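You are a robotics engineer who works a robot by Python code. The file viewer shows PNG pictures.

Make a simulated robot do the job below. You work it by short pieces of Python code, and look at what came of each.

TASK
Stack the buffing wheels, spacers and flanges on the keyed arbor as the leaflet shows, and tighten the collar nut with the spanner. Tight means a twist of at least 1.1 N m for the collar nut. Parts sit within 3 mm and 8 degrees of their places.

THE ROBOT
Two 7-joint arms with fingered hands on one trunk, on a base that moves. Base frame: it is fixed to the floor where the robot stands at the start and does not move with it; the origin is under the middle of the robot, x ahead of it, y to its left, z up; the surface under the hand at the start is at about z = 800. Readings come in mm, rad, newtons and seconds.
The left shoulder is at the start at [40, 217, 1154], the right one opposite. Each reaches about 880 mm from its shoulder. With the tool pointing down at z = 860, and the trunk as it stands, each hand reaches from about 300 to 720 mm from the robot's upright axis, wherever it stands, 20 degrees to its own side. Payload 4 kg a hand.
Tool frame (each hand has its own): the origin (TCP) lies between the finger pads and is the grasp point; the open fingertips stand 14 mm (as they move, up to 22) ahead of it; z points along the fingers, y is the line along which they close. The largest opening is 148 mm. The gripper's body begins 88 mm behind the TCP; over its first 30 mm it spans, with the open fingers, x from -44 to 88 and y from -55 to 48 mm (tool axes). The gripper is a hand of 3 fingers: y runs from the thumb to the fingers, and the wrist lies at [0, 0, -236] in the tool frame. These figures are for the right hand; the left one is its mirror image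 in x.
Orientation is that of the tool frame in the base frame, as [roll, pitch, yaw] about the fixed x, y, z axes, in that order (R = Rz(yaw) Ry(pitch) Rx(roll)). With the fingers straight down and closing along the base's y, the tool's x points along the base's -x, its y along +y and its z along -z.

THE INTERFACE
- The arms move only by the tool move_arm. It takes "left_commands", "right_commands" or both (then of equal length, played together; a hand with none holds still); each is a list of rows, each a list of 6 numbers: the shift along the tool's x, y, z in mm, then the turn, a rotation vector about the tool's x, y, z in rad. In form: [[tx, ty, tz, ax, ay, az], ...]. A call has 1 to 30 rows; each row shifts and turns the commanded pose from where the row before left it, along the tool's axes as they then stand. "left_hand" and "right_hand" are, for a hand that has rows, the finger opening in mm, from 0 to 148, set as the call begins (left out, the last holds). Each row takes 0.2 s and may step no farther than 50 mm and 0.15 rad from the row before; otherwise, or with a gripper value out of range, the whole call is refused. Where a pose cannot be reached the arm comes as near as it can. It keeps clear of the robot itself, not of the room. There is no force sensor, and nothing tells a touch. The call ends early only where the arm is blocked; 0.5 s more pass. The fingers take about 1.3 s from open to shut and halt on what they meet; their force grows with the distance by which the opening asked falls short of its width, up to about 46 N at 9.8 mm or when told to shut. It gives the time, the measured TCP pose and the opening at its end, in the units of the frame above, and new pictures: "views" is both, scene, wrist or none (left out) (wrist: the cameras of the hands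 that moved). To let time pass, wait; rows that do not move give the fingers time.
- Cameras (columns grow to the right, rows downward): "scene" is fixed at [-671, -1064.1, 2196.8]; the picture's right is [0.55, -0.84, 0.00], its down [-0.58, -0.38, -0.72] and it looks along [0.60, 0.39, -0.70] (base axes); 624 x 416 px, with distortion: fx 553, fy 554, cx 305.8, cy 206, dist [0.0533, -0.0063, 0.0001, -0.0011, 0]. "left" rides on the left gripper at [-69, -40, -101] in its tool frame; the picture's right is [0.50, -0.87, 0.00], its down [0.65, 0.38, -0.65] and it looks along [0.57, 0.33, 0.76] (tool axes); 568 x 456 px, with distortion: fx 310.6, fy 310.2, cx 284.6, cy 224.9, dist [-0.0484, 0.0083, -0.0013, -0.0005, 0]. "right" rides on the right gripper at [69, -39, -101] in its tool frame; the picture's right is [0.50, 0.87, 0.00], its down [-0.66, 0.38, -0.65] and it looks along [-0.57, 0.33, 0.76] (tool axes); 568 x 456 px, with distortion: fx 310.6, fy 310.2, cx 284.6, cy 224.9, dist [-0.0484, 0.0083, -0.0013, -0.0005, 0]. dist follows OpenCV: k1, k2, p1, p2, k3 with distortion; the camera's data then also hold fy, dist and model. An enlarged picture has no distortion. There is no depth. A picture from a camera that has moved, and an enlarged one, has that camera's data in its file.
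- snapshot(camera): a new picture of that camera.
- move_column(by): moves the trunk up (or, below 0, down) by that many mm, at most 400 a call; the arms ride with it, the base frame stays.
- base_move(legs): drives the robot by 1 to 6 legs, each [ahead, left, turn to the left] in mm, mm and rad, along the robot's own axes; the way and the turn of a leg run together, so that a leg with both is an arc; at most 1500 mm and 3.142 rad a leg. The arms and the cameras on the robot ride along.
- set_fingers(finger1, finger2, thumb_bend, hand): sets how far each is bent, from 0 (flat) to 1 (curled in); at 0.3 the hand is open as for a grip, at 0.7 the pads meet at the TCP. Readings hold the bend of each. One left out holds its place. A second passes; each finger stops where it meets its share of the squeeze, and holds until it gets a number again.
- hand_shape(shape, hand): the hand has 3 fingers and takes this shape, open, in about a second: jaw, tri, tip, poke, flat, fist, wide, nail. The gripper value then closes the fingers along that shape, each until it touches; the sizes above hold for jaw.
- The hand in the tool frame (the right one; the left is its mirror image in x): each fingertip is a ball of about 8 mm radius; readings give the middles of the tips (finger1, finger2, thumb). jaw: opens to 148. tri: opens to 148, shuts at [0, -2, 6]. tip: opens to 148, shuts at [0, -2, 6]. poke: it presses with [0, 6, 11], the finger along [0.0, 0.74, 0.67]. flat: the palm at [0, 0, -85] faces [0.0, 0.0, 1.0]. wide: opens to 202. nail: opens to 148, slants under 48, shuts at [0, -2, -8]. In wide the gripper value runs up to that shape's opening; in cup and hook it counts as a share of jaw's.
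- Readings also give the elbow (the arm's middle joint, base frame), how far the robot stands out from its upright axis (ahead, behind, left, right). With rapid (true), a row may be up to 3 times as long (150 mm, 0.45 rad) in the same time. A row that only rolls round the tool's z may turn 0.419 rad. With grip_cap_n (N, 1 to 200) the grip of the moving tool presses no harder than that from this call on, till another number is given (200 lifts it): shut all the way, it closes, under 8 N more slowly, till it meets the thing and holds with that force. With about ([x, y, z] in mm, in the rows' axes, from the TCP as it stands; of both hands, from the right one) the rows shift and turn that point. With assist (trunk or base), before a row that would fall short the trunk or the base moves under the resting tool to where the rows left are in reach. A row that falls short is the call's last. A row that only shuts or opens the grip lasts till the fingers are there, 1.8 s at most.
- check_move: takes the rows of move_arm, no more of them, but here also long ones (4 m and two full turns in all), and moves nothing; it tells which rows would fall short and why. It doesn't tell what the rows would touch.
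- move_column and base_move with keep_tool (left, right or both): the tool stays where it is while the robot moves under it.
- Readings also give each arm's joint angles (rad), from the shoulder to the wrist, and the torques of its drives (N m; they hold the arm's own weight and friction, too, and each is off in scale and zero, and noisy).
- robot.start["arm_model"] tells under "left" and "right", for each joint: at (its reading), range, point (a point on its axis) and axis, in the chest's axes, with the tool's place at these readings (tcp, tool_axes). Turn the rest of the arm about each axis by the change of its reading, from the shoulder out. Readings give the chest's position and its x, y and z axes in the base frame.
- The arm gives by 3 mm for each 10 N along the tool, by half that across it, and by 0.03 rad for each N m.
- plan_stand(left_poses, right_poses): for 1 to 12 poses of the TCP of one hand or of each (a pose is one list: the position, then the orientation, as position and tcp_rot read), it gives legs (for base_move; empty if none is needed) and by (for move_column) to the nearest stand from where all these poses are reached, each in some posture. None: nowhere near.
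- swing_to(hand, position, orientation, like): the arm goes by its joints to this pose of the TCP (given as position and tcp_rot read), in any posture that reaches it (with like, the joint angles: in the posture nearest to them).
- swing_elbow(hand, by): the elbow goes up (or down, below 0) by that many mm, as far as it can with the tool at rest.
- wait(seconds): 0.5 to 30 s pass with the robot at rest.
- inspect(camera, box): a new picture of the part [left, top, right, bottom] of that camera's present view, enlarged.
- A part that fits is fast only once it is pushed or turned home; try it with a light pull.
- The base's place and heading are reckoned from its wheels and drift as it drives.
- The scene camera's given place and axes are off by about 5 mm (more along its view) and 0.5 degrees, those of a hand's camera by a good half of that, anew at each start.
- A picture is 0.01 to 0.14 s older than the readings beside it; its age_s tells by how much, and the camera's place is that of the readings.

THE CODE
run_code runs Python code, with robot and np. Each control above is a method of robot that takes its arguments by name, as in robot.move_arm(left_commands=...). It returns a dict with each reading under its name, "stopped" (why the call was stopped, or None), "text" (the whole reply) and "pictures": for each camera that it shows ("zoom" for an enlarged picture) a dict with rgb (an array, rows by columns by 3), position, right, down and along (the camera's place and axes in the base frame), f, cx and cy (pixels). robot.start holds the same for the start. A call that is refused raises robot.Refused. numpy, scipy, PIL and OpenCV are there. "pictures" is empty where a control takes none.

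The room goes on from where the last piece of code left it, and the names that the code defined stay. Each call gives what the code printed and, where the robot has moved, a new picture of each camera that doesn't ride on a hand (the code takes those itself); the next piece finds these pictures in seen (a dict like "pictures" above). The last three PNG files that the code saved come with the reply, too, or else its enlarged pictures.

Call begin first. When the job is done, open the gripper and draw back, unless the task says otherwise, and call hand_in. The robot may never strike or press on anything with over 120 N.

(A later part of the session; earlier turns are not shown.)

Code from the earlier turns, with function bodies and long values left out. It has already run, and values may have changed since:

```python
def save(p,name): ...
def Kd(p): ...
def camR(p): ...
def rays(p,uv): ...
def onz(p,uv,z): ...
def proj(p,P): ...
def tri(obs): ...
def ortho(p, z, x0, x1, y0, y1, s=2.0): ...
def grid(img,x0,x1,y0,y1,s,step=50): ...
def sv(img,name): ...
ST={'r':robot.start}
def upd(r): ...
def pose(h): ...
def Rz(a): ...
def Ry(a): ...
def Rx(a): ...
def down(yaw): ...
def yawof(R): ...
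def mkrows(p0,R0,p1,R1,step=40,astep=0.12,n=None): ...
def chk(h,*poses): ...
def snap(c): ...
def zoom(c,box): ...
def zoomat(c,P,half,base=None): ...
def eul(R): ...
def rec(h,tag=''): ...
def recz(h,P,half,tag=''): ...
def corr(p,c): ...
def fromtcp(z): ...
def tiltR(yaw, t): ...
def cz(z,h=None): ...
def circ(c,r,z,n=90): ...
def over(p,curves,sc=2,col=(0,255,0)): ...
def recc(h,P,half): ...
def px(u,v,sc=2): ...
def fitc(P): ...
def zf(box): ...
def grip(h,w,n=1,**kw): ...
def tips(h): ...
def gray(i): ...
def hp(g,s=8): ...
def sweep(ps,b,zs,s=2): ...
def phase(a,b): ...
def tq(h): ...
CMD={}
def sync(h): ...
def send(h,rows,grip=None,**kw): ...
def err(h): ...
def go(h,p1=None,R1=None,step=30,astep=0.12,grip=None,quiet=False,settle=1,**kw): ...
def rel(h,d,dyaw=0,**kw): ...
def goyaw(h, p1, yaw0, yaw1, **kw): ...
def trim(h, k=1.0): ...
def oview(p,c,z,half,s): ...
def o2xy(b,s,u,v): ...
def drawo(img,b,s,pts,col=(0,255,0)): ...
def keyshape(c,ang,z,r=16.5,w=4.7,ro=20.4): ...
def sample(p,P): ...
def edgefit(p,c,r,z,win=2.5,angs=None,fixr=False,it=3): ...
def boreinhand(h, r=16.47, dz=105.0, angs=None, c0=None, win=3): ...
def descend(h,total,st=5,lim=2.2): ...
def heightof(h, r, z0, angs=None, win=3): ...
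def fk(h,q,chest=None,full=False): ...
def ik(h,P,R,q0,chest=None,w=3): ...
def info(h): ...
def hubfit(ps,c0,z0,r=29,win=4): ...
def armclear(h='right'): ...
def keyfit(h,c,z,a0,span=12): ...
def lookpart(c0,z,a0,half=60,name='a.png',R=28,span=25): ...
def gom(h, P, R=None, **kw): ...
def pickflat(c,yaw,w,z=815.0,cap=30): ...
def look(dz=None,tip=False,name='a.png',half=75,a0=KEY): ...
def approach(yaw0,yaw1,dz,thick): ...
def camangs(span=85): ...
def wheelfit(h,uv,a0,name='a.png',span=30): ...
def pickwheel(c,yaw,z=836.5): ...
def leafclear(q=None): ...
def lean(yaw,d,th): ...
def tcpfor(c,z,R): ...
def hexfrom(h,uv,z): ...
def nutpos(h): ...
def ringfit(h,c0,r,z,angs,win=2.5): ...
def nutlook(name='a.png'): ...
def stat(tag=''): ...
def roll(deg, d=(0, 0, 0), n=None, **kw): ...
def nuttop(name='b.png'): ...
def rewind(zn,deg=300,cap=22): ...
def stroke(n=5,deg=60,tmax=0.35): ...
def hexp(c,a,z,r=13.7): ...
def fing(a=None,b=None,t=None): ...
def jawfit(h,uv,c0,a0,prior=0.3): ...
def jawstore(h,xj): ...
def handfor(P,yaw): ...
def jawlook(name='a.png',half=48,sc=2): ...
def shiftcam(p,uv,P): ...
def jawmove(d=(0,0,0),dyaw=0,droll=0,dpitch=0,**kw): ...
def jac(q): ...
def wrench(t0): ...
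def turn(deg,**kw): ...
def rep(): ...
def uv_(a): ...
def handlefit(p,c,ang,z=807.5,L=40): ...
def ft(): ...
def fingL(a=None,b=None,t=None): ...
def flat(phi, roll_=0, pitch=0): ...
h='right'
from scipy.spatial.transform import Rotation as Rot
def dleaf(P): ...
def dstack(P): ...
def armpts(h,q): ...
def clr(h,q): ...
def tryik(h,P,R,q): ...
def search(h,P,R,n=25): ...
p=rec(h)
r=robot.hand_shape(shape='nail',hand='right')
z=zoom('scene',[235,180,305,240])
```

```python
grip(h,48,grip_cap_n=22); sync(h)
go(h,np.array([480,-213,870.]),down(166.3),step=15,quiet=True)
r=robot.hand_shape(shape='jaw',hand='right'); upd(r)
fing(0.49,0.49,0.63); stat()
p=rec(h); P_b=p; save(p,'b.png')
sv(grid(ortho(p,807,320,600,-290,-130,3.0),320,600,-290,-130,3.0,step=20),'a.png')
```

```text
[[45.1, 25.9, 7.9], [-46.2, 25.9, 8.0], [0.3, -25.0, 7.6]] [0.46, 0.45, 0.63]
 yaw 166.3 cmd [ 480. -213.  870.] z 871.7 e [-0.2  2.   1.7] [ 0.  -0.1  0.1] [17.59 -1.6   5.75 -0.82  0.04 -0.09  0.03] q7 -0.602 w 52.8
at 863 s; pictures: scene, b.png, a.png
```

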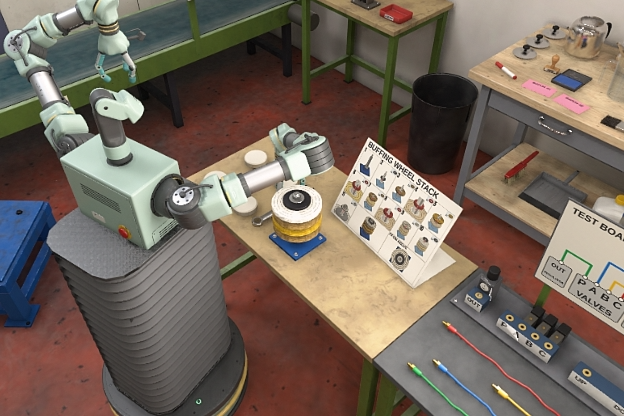

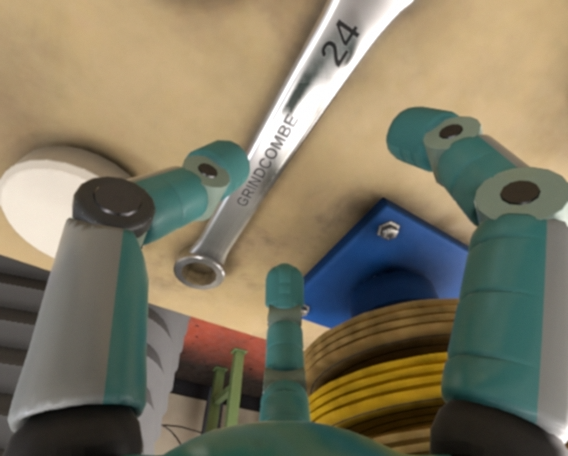

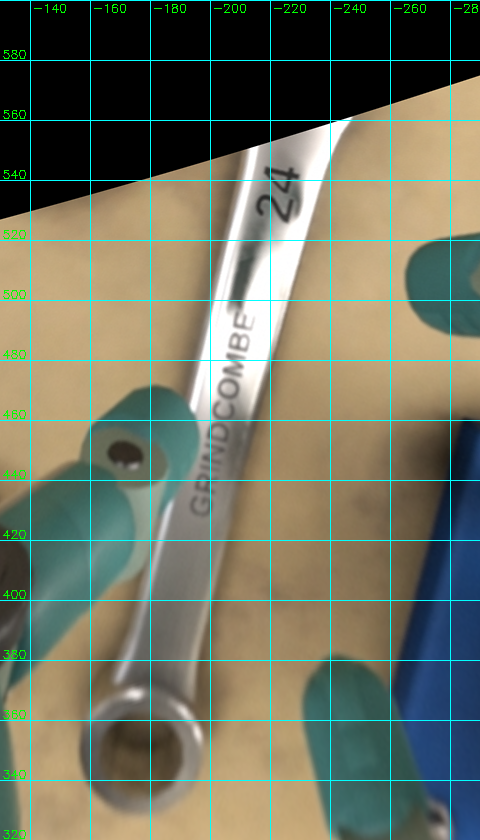

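```python
fing(0.49,0.49,0.63)
G=np.array([473.6,-204.6]);Y=165.6
go(h,np.r_[G,826],down(Y),step=15,quiet=True); stat()
go(h,np.r_[G,818],down(Y),step=4,quiet=True); stat()
go(h,np.r_[G,815.8],down(Y),step=3,quiet=True); stat(); print(np.round(tips(h),1).tolist(),armclear())
save(rec(h),'a.png')
fing(None,None,0.675); stat()
save(rec(h),'b.png')
```

```text
[[40.1, 24.2, 5.6], [-41.6, 23.0, 6.0], [-0.5, -21.2, 6.2]] [0.49, 0.49, 0.64]
 yaw 165.6 cmd [ 473.6 -204.6  826. ] z 826.2 e [0.8 1.6 0.2] [ 0.1  0.1 -0.2] [17.04 -1.65  5.27 -0.9   0.05 -0.12  0.08] q7 -0.503 w 45.3
 yaw 165.6 cmd [ 473.6 -204.6  818. ] z 817.3 e [-0.3  1.2 -0.7] [ 0.1  0.1 -0.2] [16.98 -1.64  5.21 -0.86 -0.04 -0.21  0.06] q7 -0.492 w 45.4
 yaw 165.6 cmd [ 473.6 -204.6  815.8] z 816.9 e [0.6 1.4 1.1] [ 0.1  0.1 -0.2] [16.98 -1.63  5.5  -0.65 -0.04 -0.32  0.07] q7 -0.49 w 45.4
w 45.4 bend [0.49, 0.49, 0.64] r [46.836 48.163 21.206] z [5.6 5.7 6.2]
[[40.1, 24.2, 5.6], [-41.7, 24.1, 5.7], [-0.5, -21.2, 6.2]] 120
[[39.5, 22.9, 4.6], [-41.7, 24.1, 5.7], [0.6, -13.0, 5.7]] [0.49, 0.49, 0.67]
 yaw 165.6 cmd [ 473.6 -204.6  815.8] z 816.8 e [1.  1.9 1. ] [ 0.1  0.1 -0.2] [17.7  -0.82  5.01 -0.45  0.05  0.22 -0.01] q7 -0.49 w 39.0
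at 868 s; pictures: scene, a.png, b.png
```

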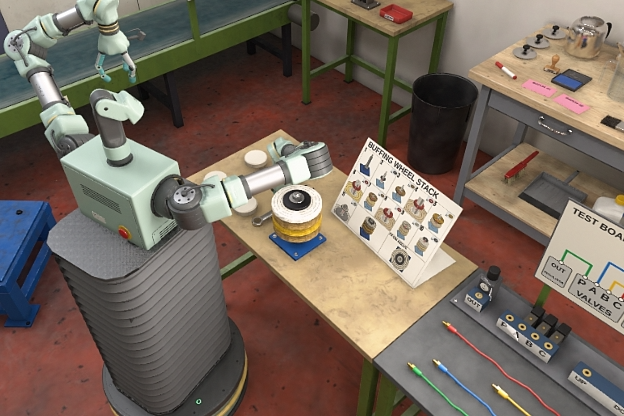

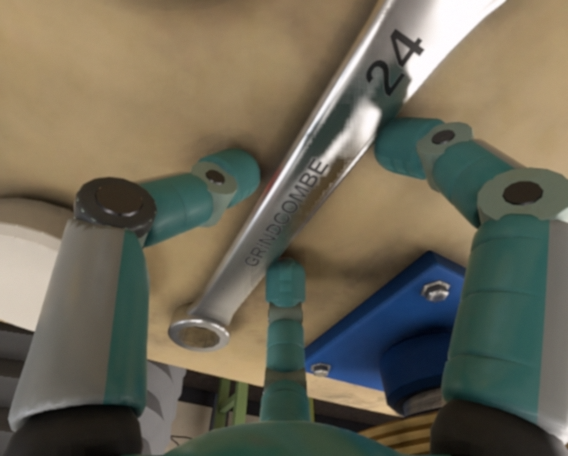

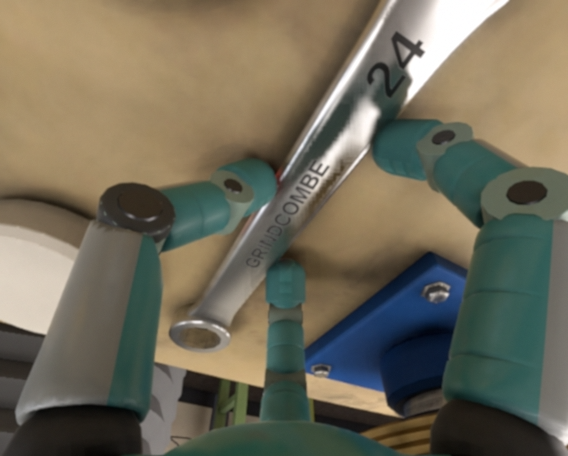

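```python
fing(None,None,0.655)
go(h,np.r_[G,813.3],down(Y),step=3,quiet=True); stat(); print(np.round(tips(h),1).tolist())
fing(None,None,0.74); stat()
save(rec(h),'a.png')
go(h,np.r_[G,826],down(Y),step=4,quiet=True); stat(); print(np.round(tips(h),1).tolist())
save(rec(h),'b.png')
z=zoom('scene',[235,180,305,240]); save(z,'c.png')
```

```text
[[41.5, 24.2, 5.5], [-41.7, 24.1, 5.7], [0.1, -17.9, 6.5]] [0.48, 0.49, 0.65]
 yaw 165.6 cmd [ 473.6 -204.6  813.3] z 815.4 e [0.7 1.1 2.1] [-0.1  0.  -0.2] [16.3  -1.63  4.68 -0.66  0.16 -0.09  0.01] q7 -0.49 w 42.6
w 42.6 bend [0.49, 0.49, 0.65] r [47.594 48.163 17.9  ] z [5.8 5.7 6.5]
[[41.1, 24.0, 5.8], [-41.7, 24.1, 5.7], [0.1, -17.9, 6.5]]
[[39.6, 26.2, 6.2], [-41.3, 25.8, 6.1], [-0.2, -8.9, 7.2]] [0.48, 0.48, 0.7]
 yaw 165.6 cmd [ 473.6 -204.6  813.3] z 815.9 e [1.  3.7 2.6] [ 0.2 -0.1  0. ] [15.26  0.26  3.94 -0.8  -0.2   0.22 -0.02] q7 -0.49 w 39.1
 yaw 165.6 cmd [ 473.6 -204.6  826. ] z 824.6 e [ 0.9  1.8 -1.4] [ 0.3  0.  -0. ] [19.31 -0.75  6.11 -0.94  0.09  0.04 -0.03] q7 -0.501 w 34.7
w 34.7 bend [0.48, 0.48, 0.7] r [48.008 48.38   1.992] z [5.3 5.3 6.5]
[[40.8, 25.3, 5.3], [-41.6, 24.7, 5.3], [0.6, -1.9, 6.5]]
at 873 s; pictures: scene, a.png, b.png, c.png
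```

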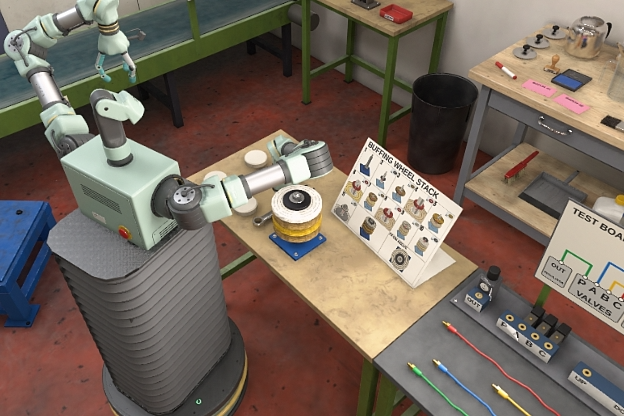

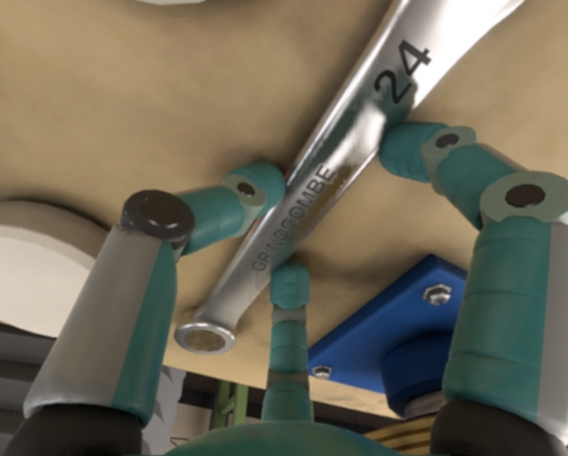

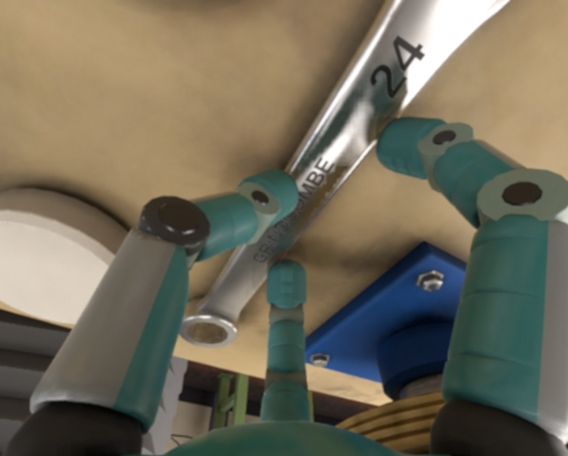

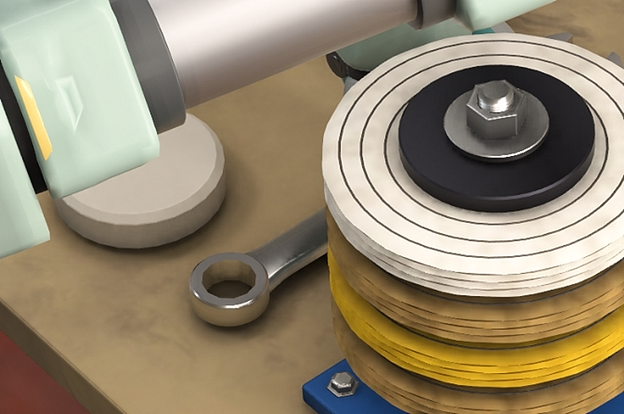

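```python
fing(0.47,0.47,0.6); sync(h)
go(h,np.array([480,-208,870.]),down(166.3),step=15,quiet=True)
r=robot.hand_shape(shape='nail',hand='right'); upd(r)
grip(h,48,grip_cap_n=18); stat()
p=rec(h); P_b=p; save(p,'b.png')
sv(grid(ortho(p,807,320,600,-290,-130,3.0),320,600,-290,-130,3.0,step=20),'a.png')
```

```text
[[44.4, 26.0, 6.1], [-43.7, 25.0, 6.0], [-0.2, -25.4, 5.7]] [0.47, 0.47, 0.6]
 yaw 166.3 cmd [ 480. -208.  870.] z 870.6 e [-3.  -0.8  0.6] [ 0.2  0.  -0.3] [17.28 -1.75  5.48 -0.92  0.01 -0.11  0.02] q7 -0.585 w 48.6
at 878 s; pictures: scene, b.png, a.png
```

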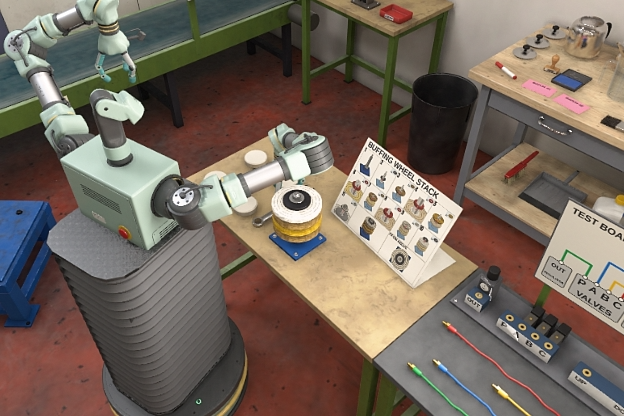

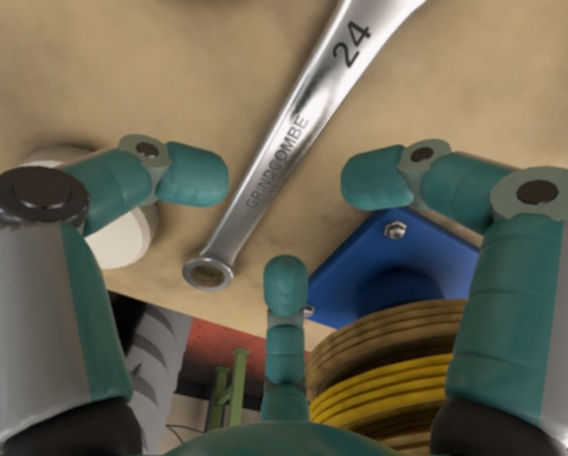

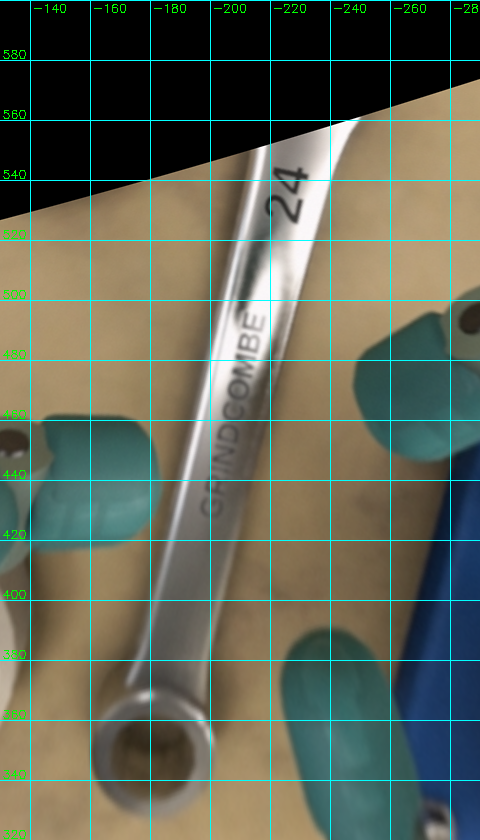

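```python
G=np.array([470.5,-217.5]);Y=166.3
go(h,np.r_[G,816],down(Y),step=18,quiet=True); stat()
for z_ in [806,802,799.5]:
    go(h,np.r_[G,z_],down(Y),step=5,quiet=True); stat()
grip(h,0,grip_cap_n=18); stat(); print(np.round(tips(h),1).tolist())
save(rec(h),'a.png')
go(h,np.r_[G,812],down(Y),step=6,quiet=True); stat(); print(np.round(tips(h),1).tolist())
save(rec(h),'b.png')
z=zoom('scene',[235,180,305,240]); save(z,'c.png')
```

```text
yaw 166.3 cmd [ 470.5 -217.5  816. ] z 817.0 e [-2.6 -0.1  1. ] [ 0.2  0.  -0.3] [16.72 -0.87  5.4  -0.27 -0.07 -0.18  0.1 ] q7 -0.52 w 48.7
 yaw 166.3 cmd [ 470.5 -217.5  806. ] z 808.4 e [-1.5 -1.9  2.4] [ 0.2  0.  -0.3] [16.86 -1.13  5.37 -0.44 -0.02 -0.13  0.04] q7 -0.511 w 48.7
 yaw 166.3 cmd [ 470.5 -217.5  802. ] z 804.7 e [-2.  -1.2  2.7] [ 0.2  0.  -0.3] [16.81 -1.64  5.5  -0.45 -0.05 -0.14  0.09] q7 -0.511 w 48.7
 yaw 166.3 cmd [ 470.5 -217.5  799.5] z 801.5 e [-2.6  0.5  2. ] [ 0.2  0.  -0.3] [16.7  -1.55  5.33 -0.75 -0.06 -0.17  0.06] q7 -0.504 w 48.7
 yaw 166.3 cmd [ 470.5 -217.5  799.5] z 801.3 e [-2.5  0.4  1.8] [ 0.2  0.  -0.3] [17.31 -1.13  5.78 -0.48 -0.09 -0.27  0.06] q7 -0.506 w 31.1
w 31.1 bend [0.66, 0.69, 0.52] r [25.069 18.763 27.301] z [-9.4 -7.7 -8.5]
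[[21.9, 12.2, -9.4], [-16.0, 9.8, -7.7], [-0.2, -27.3, -8.5]]
 yaw 166.3 cmd [ 470.5 -217.5  812. ] z 811.1 e [-1.   0.  -0.9] [ 0.2  0.1 -0.3] [19.19 -1.83  6.48 -0.34  0.04  0.02  0.08] q7 -0.511 w 19.6
w 19.6 bend [0.75, 0.76, 0.54] r [11.173  9.055 23.514] z [-14.3 -13.8  -6.5]
[[7.8, 8.0, -14.3], [-4.6, 7.8, -13.8], [0.8, -23.5, -6.5]]
at 884 s; pictures: scene, a.png, b.png, c.png
```

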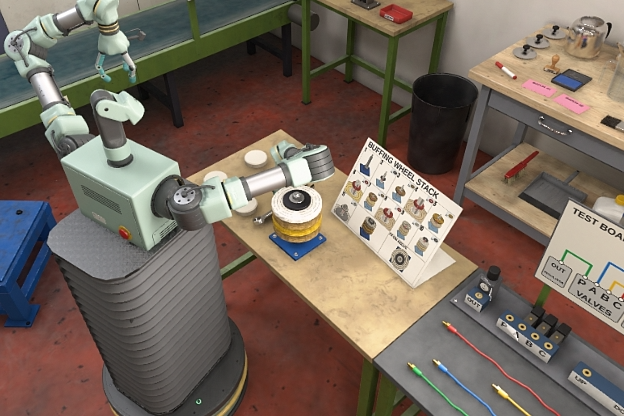

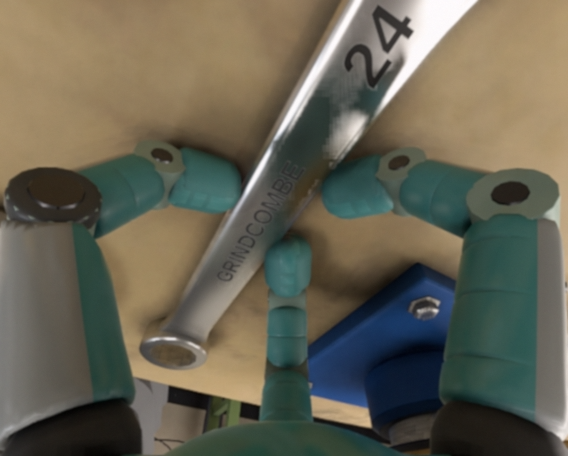

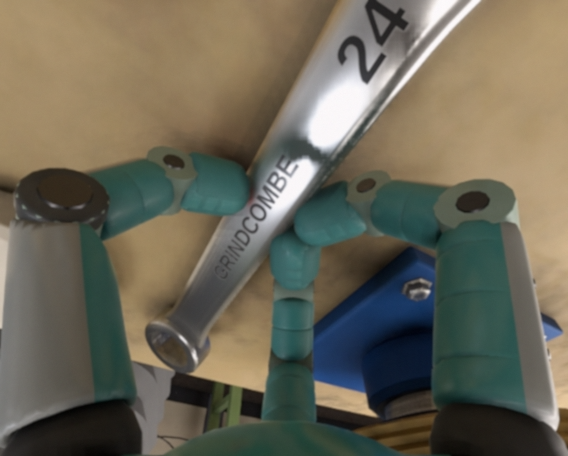

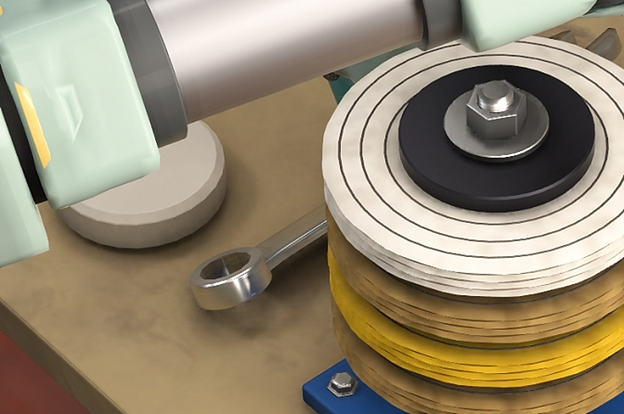

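```python
go(h,np.r_[G,842],down(Y),step=10,quiet=True,settle=0); print(np.round(tips(h),1).tolist())
go(h,np.array([560,-150,842.]),down(130),step=20,astep=0.11,quiet=True,settle=0)
go(h,np.array([575,-114,840.]),down(75.5),step=20,astep=0.12,quiet=True); stat(); print(np.round(tips(h),1).tolist(),armclear())
save(rec(h),'a.png')
z=zoom('scene',[225,130,325,210]); save(z,'c.png')
```

```text
w 19.6 bend [0.75, 0.76, 0.54] r [11.173  9.319 23.514] z [-14.3 -14.1  -6.5]
[[7.8, 8.0, -14.3], [-5.1, 7.8, -14.1], [0.8, -23.5, -6.5]]
 yaw 75.5 cmd [ 575. -114.  840.] z 841.0 e [-0.7 -0.4  1. ] [ 0.2  0.1 -0. ] [21.94 -0.63  6.44 -1.81  0.07  0.    0.03] q7 0.801 w 19.5
w 19.5 bend [0.75, 0.76, 0.54] r [11.173  8.099 23.514] z [-14.3 -14.1  -6.5]
[[7.8, 8.0, -14.3], [-4.4, 6.8, -14.1], [0.8, -23.5, -6.5]] 162
at 889 s; pictures: scene, a.png, c.png
```

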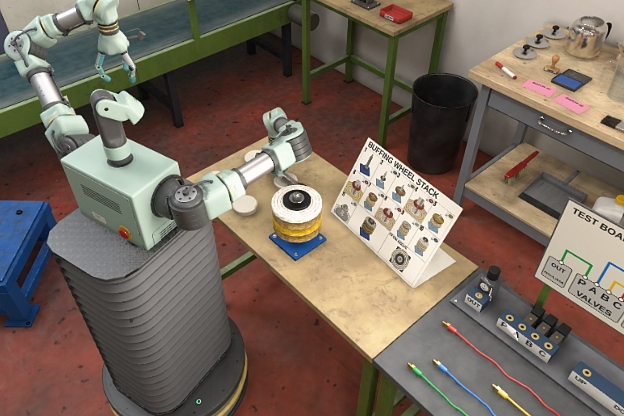

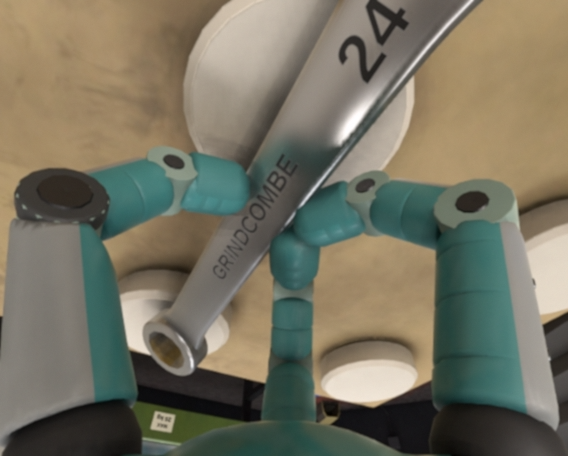

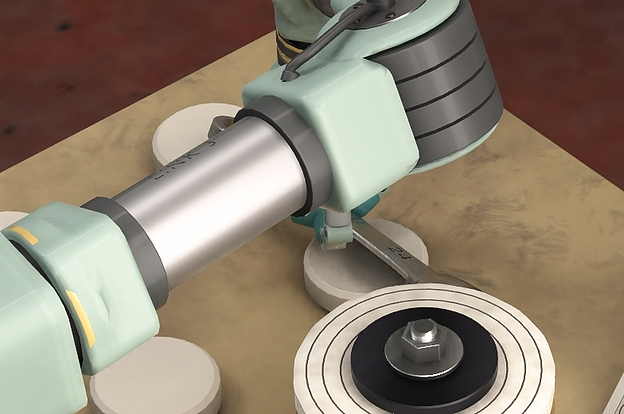

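```python
p=rec(h)
P,R=pose(h)
a=onz(p,(175,345),850); cam=np.array(p['position']); d=a-cam
t=(-120-(R.T@(cam-P))[0])/(R.T@d)[0]; ring=cam+t*d; print('ring',np.round(ring,1),np.round(R.T@(ring-P),1))
for uv in [(175,270),(120,300),(228,330)]: print(np.round(onz(p,uv,825),1))
try: print(edgefit(p,np.array([621,32.]),42,825,win=5))
except Exception as e: print(e)
over(p,[circ(np.array([621,32.]),42,825),circ(np.array([575.4,-144.6]),42,825),circ(np.array([440,80.]),42,825)]) is None
o=over(p,[circ(np.array([621,32.]),42,825),circ(np.array([575.4,-144.6]),42,825),circ(np.array([440,80.]),42,825)]); sv(o,'a.png')
```

```text
ring [611.1  -0.  848.1] [-120.    -7.    -6.7]
[618.5 -42.8 825. ]
[651.9  -2.9 825. ]
[579.5  13.5 825. ]
(array([622.21 ,  30.008]), np.float64(41.34215536077989), 0.24742268041237114)
at 889 s; pictures: a.png
```

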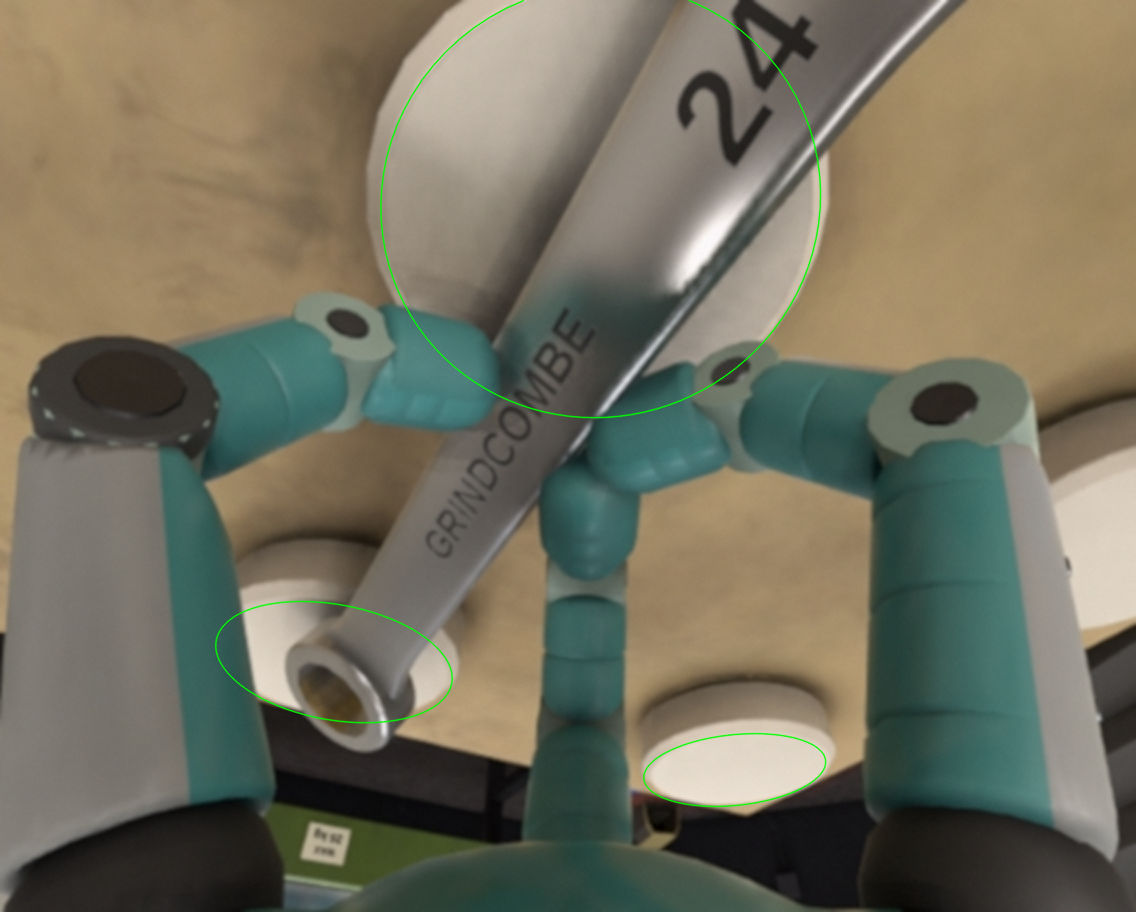

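```python
go(h,np.array([576,-113,834.]),down(75.5),step=4,quiet=True); stat()
go(h,np.array([576,-113,829.]),down(75.5),step=3,quiet=True); stat(); print(np.round(tips(h),1).tolist())
save(rec(h),'a.png')
grip(h,46); sync(h); stat(); print(np.round(tips(h),1).tolist())
go(h,np.array([576,-113,880.]),down(75.5),step=12,quiet=True)
r=robot.hand_shape(shape='jaw',hand='right'); upd(r)
go(h,np.array([560,-170,1000.]),down(75.5),step=25,quiet=True); stat()
p=rec(h); P_b=p; save(p,'b.png')
sv(grid(ortho(p,832,480,700,-290,90,2.5),480,700,-290,90,2.5,step=20),'c.png')
```

```text
yaw 75.5 cmd [ 576. -113.  834.] z 833.9 e [-1.2 -0.5 -0.1] [ 0.2  0.1 -0. ] [22.22  0.37  5.95 -1.09 -0.06 -0.12  0.06] q7 0.798 w 19.5
 yaw 75.5 cmd [ 576. -113.  829.] z 830.2 e [ 0.5 -0.6  1.2] [ 0.3 -0.  -0. ] [20.87  0.27  5.54 -0.92 -0.02  0.07  0.08] q7 0.796 w 19.5
w 19.5 bend [0.75, 0.76, 0.54] r [11.173  8.099 23.514] z [-14.3 -14.1  -6.5]
[[7.8, 8.0, -14.3], [-4.4, 6.8, -14.1], [0.8, -23.5, -6.5]]
 yaw 75.5 cmd [ 576.  -113.9  829.9] z 829.9 e [0. 0. 0.] [0. 0. 0.] [21.31 -0.88  5.2  -1.41  0.   -0.02  0.01] q7 0.796 w 48.0
w 48.0 bend [0.6, 0.61, 0.49] r [32.349 30.91  30.624] z [-7.5 -8.6 -8.4]
[[28.0, 16.2, -7.5], [-26.8, 15.4, -8.6], [-1.2, -30.6, -8.4]]
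 yaw 75.5 cmd [ 560. -170. 1000.] z 1001.2 e [-0.1 -0.5  1.2] [ 0.2 -0.  -0. ] [19.82 -1.33  5.27 -2.58  0.09  0.03 -0.05] q7 0.604 w 147.1
at 896 s; pictures: scene, a.png, b.png, c.png
```

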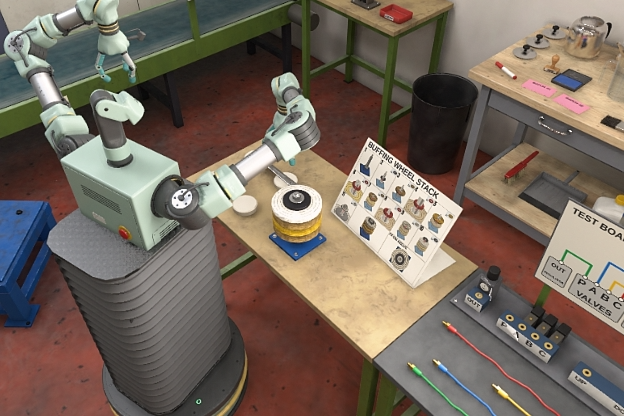

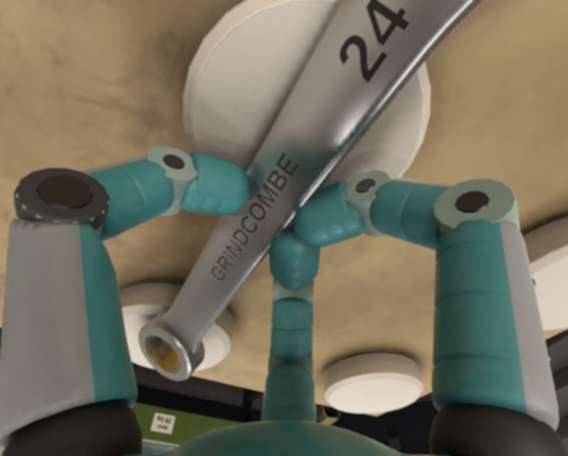

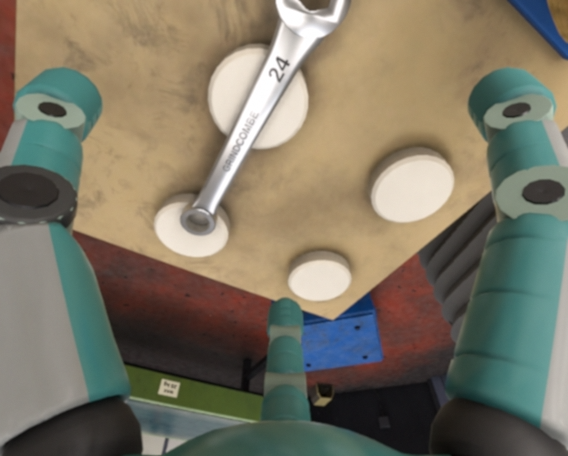

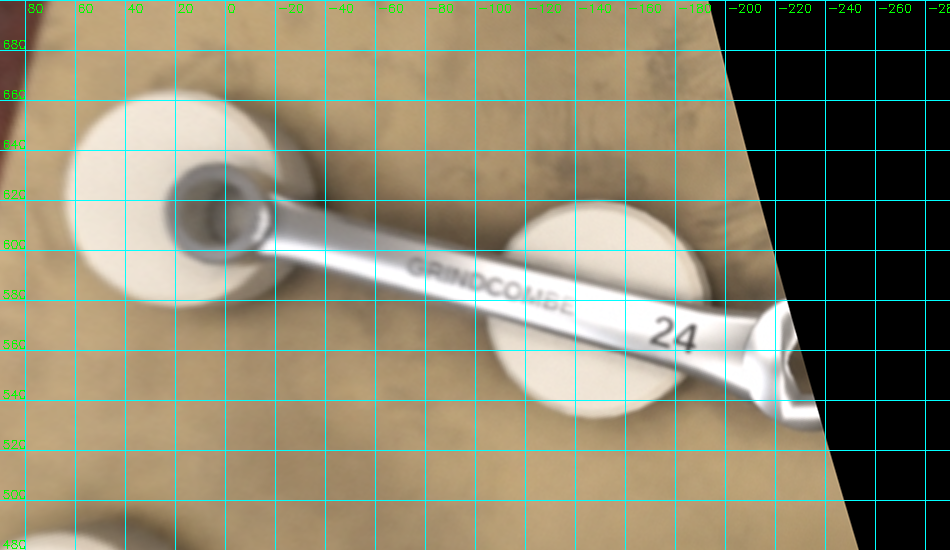

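```python
P,R=pose(h); cam=np.array(p['position'])
def toolray(uv,xp):
    d=onz(p,uv,800)-cam; c=R.T@(cam-P); d=R.T@d; t=(xp-c[0])/d[0]; return np.round(c+t*d,1)
for nm,dip,pip in [('r21',(216,176),(114,196)),('r30',(190,166),(81,194)),('r12',(237,187),(142,208)),('r47',(152,152),(40,186))]:
    print(nm,'DIP',toolray(dip,9),'PIP',toolray(pip,11))
P_b=p
z=recc(h,np.array([599.5,-57,830.]),45); save(z,'a.png')
go(h,np.array([600,-200,1000.]),down(110),step=25,quiet=True); p2=rec(h); save(p2,'b.png')
sv(grid(ortho(p2,832,480,700,-290,90,2.5),480,700,-290,90,2.5,step=20),'c.png')
```

```text
r21 DIP [  9.  -30.1 -13.7] PIP [ 11.  -51.9 -42.8]
r30 DIP [  9.  -38.9 -14.7] PIP [ 11.  -57.8 -46.1]
r12 DIP [  9.  -22.3 -14.5] PIP [ 11.  -45.  -43.1]
r47 DIP [  9.  -50.8 -16.3] PIP [ 11.  -65.2 -48.4]
at 898 s; pictures: scene, a.png, b.png, c.png
```

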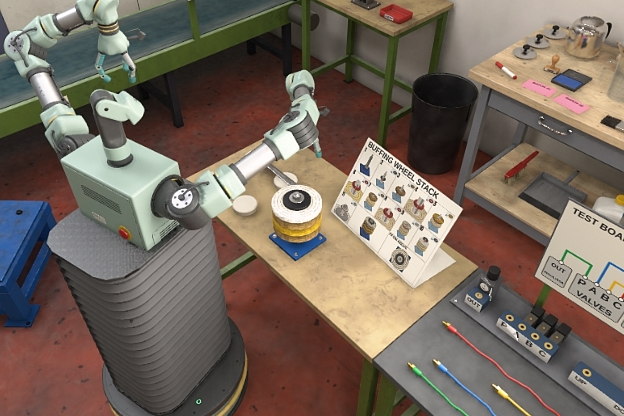

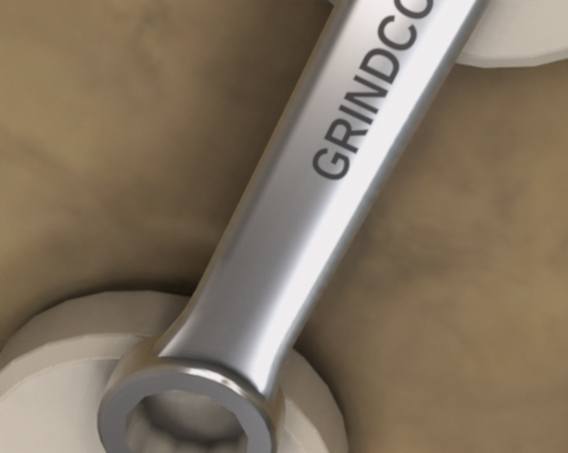

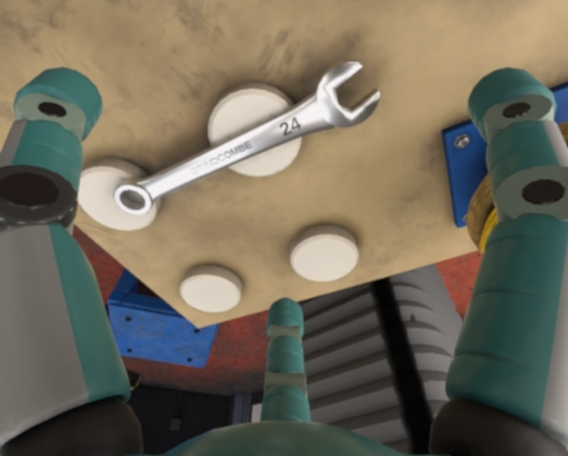

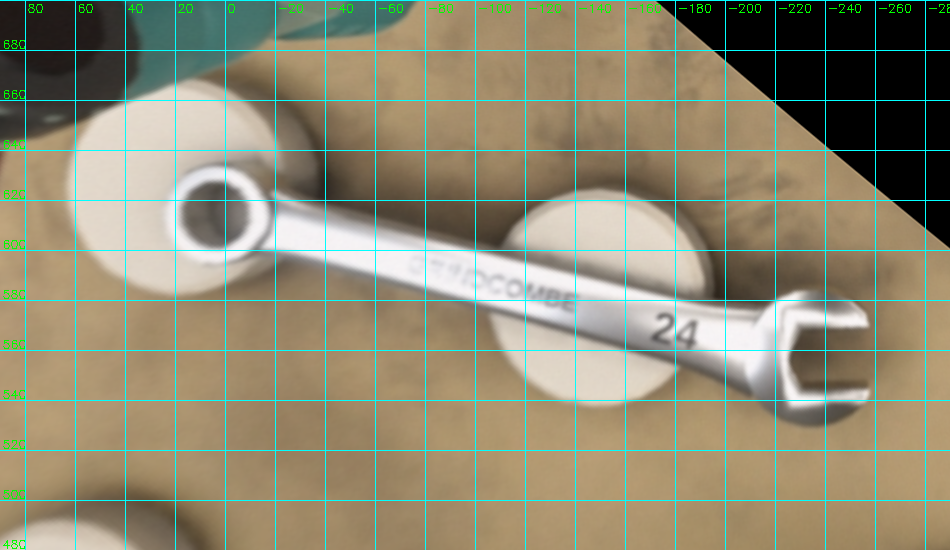

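```python
L='left'
def statL(tag=''):
    P,R=pose(L); r=ST['r']; q=np.array(r['left_joint angles'])
    print(tag,'L',np.round(P,1),'cmd',np.round(CMD[L][0],1),'phi %.1f pitch %.1f xz %.1f'%(np.degrees(np.arctan2(R[1,2],R[0,2])),np.degrees(-np.arcsin(R[2,2])),np.degrees(np.arcsin(R[2,0]))),'q',np.round(q,2),'elb',np.round(r['left_elbow']),clr(L,q))
print(type(CMD[L]), eul(flat(-14.3,0,20)))
qL=tryik(L,(600,60,1050),flat(-20,0,20),np.array([1.36,0.14,-2.08,1.71,0.47,-1.5,-0.73]))
go(h,np.array([560,-260,1080.]),down(100),step=25,quiet=True); stat()
fingL(0.6,0.6,0.5)
Rl=flat(-20,0,20); e=Rot.from_matrix(Rl).as_euler('xyz')
r=robot.swing_to(hand='left',position=[600,60,1050],orientation=[float(v) for v in e],like=[float(v) for v in qL]); upd(r); print(r['stopped']); sync(L); statL()
save(snap('left'),'a.png')
```

```text
<class 'tuple'> [-1.9198621771937625, 0.0, -1.8203784098300857]
l [ 600   60 1050] [ 1.76  0.6  -1.88  2.17  0.66 -1.34 -1.07] 0.0 elb [ 354.  404. 1199.] {'stack': 382, 'leaf': 502, 'z': 1080}
 yaw 100.0 cmd [ 560. -260. 1080.] z 1079.7 e [ 0.  -0.1 -0.3] [ 0.  -0.2 -0. ] [18.37 -3.83  5.22 -2.95 -0.01 -0.02  0.05] q7 -0.129 w 147.1
None
 L [ 600.7   58.3 1049.9] cmd [ 600.7   58.3 1049.9] phi -19.9 pitch 20.1 xz -0.2 q [ 1.74  0.62 -1.86  2.19  0.66 -1.36 -1.08] elb [ 352.  403. 1199.] {'stack': 383, 'leaf': 505, 'z': 1083}
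at 908 s; pictures: scene, a.png
```

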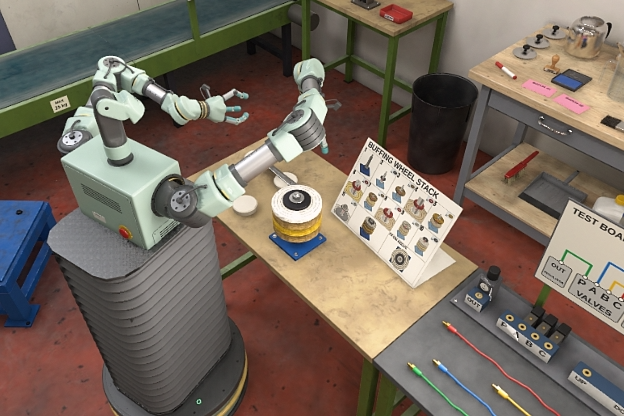

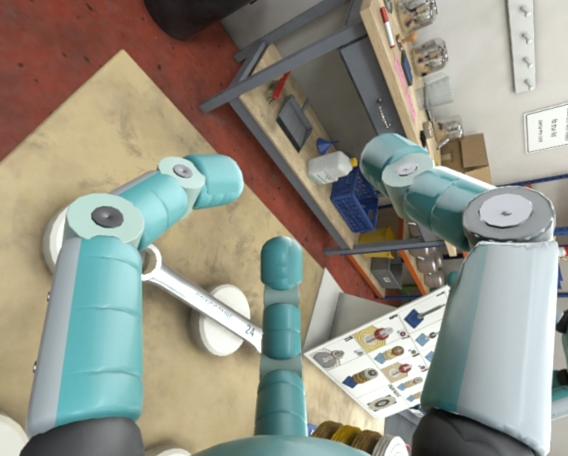

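```python
Rg=flat(-14.3,0,19); H=np.array([599.6,-57.3,830.]); Pg=H-Rg@np.array([0,-1.5,5.]); fw=np.array([np.cos(np.radians(-14.3)),np.sin(np.radians(-14.3)),0])
print(Pg)
c=chk(L,(Pg-45*fw+[0,0,70],Rg),(Pg-45*fw,Rg),(Pg,Rg),(Pg+[0,0,190],flat(-20,0,5)),((466,-147,1030),flat(-27)),((454,-171,1000),flat(-27)))
go(L,Pg-45*fw+[0,0,70],Rg,step=25,quiet=True); statL()
go(L,Pg-45*fw+[0,0,15],Rg,step=12,quiet=True); statL()
go(L,Pg-45*fw,Rg,step=6,quiet=True); statL(); print(np.round(tips(L),1).tolist())
save(snap('left'),'a.png'); save(rec(h),'b.png')
save(zoom('scene',[200,110,330,210]),'c.png')
```

```text
[594.546 -56.012 830.21 ]
every row is in reach
left fingertips at the last pose, as now bent (base frame): [[469.0, -152.0, 988.0], [448.0, -193.0, 988.0], [459.0, -172.0, 1046.0]]
 L [552.6 -44.5 902.4] cmd [550.9 -44.9 900.2] phi -14.3 pitch 19.0 xz 0.1 q [ 1.3   0.24 -1.88  2.04  0.52 -1.89 -0.75] elb [ 388.  275. 1051.] {'stack': 249, 'leaf': 370, 'z': 932}
 L [549.9 -44.5 845.7] cmd [550.9 -44.9 845.2] phi -14.3 pitch 19.0 xz 0.1 q [ 1.23  0.22 -1.97  1.93  0.39 -1.82 -0.7 ] elb [ 378.  270. 1022.] {'stack': 248, 'leaf': 353, 'z': 875}
 L [551.4 -43.3 831.2] cmd [550.9 -44.9 830.2] phi -14.3 pitch 18.9 xz 0.1 q [ 1.21  0.22 -1.99  1.89  0.35 -1.79 -0.7 ] elb [ 376.  267. 1011.] {'stack': 249, 'leaf': 351, 'z': 861}
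w 47.5 bend [0.6, 0.6, 0.5] r [26.109 26.705 44.9  ] z [5.9 6.4 5.5]
[[-22.7, 12.9, 5.9], [23.1, 13.4, 6.4], [-0.1, -44.9, 5.5]]
at 913 s; pictures: scene, a.png, b.png, c.png
```

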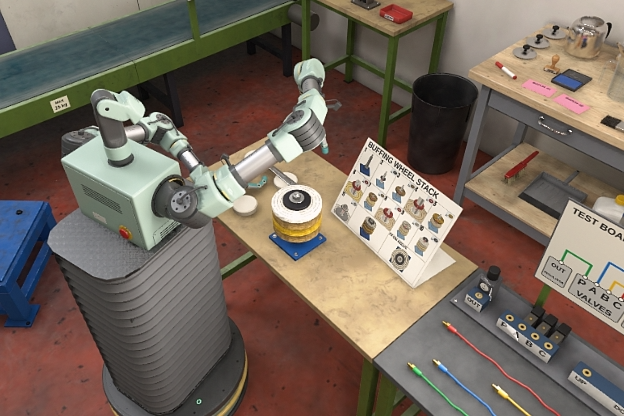

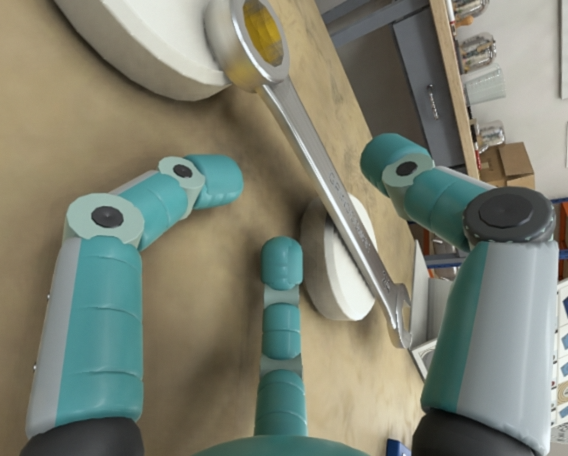

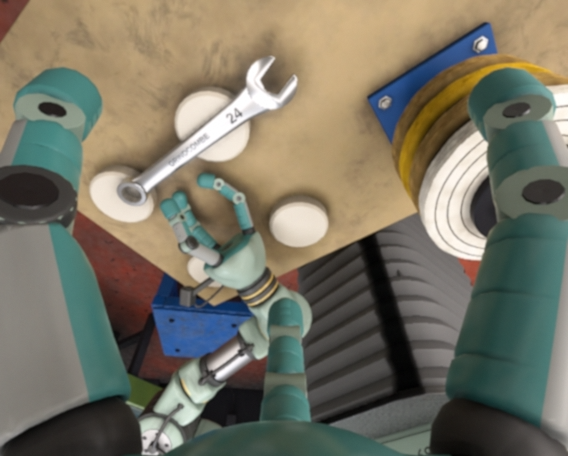

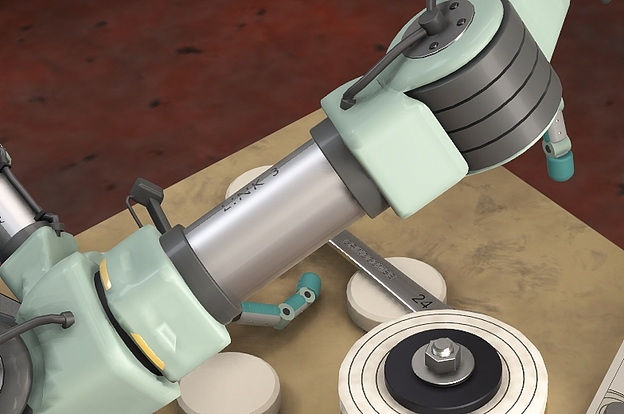

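```python
import cv2
pl=snap('left'); ud=np.array([np.cos(np.radians(75.7)),np.sin(np.radians(75.7)),0])
def line3(c,u,a,b,n=30): return c+np.outer(np.linspace(a,b,n),u)
PL,RL=pose(L); tl=PL+np.array(ST['r']['left_fingertips'])@RL.T; print(np.round(tl,1))
zl=zoom('left',[170,20,440,330])
cur=[line3(np.r_[H[:2],z_]-10.5*fw,ud,-100,35) for z_ in (825,833)]+[line3(np.r_[H[:2],833]+10.5*fw,ud,-100,35)]+[circ(np.array([575.4,-144.6]),42,825),circ(np.array([622.2,30]),42,825)]
o=over(zl,cur,2)
for t in tl:
    uv=proj(zl,t); uv=np.array(uv).reshape(-1)[:2]; cv2.circle(o,(int(uv[0]*2),int(uv[1]*2)),5,(255,0,0),-1)
sv(o,'a.png')
z=recc(h,H-20*fw,60); o=over(z,cur[:3],2)
for t in tl:
    uv=np.array(proj(z,t)).reshape(-1)[:2]; cv2.circle(o,(int(uv[0]*2),int(uv[1]*2)),5,(255,0,0),-1)
sv(o,'b.png')
```

```text
[[558.4 -21.7 817. ]
 [547.4 -66.1 816.5]
 [570.6 -48.  871.9]]
at 913 s; pictures: a.png, b.png
```

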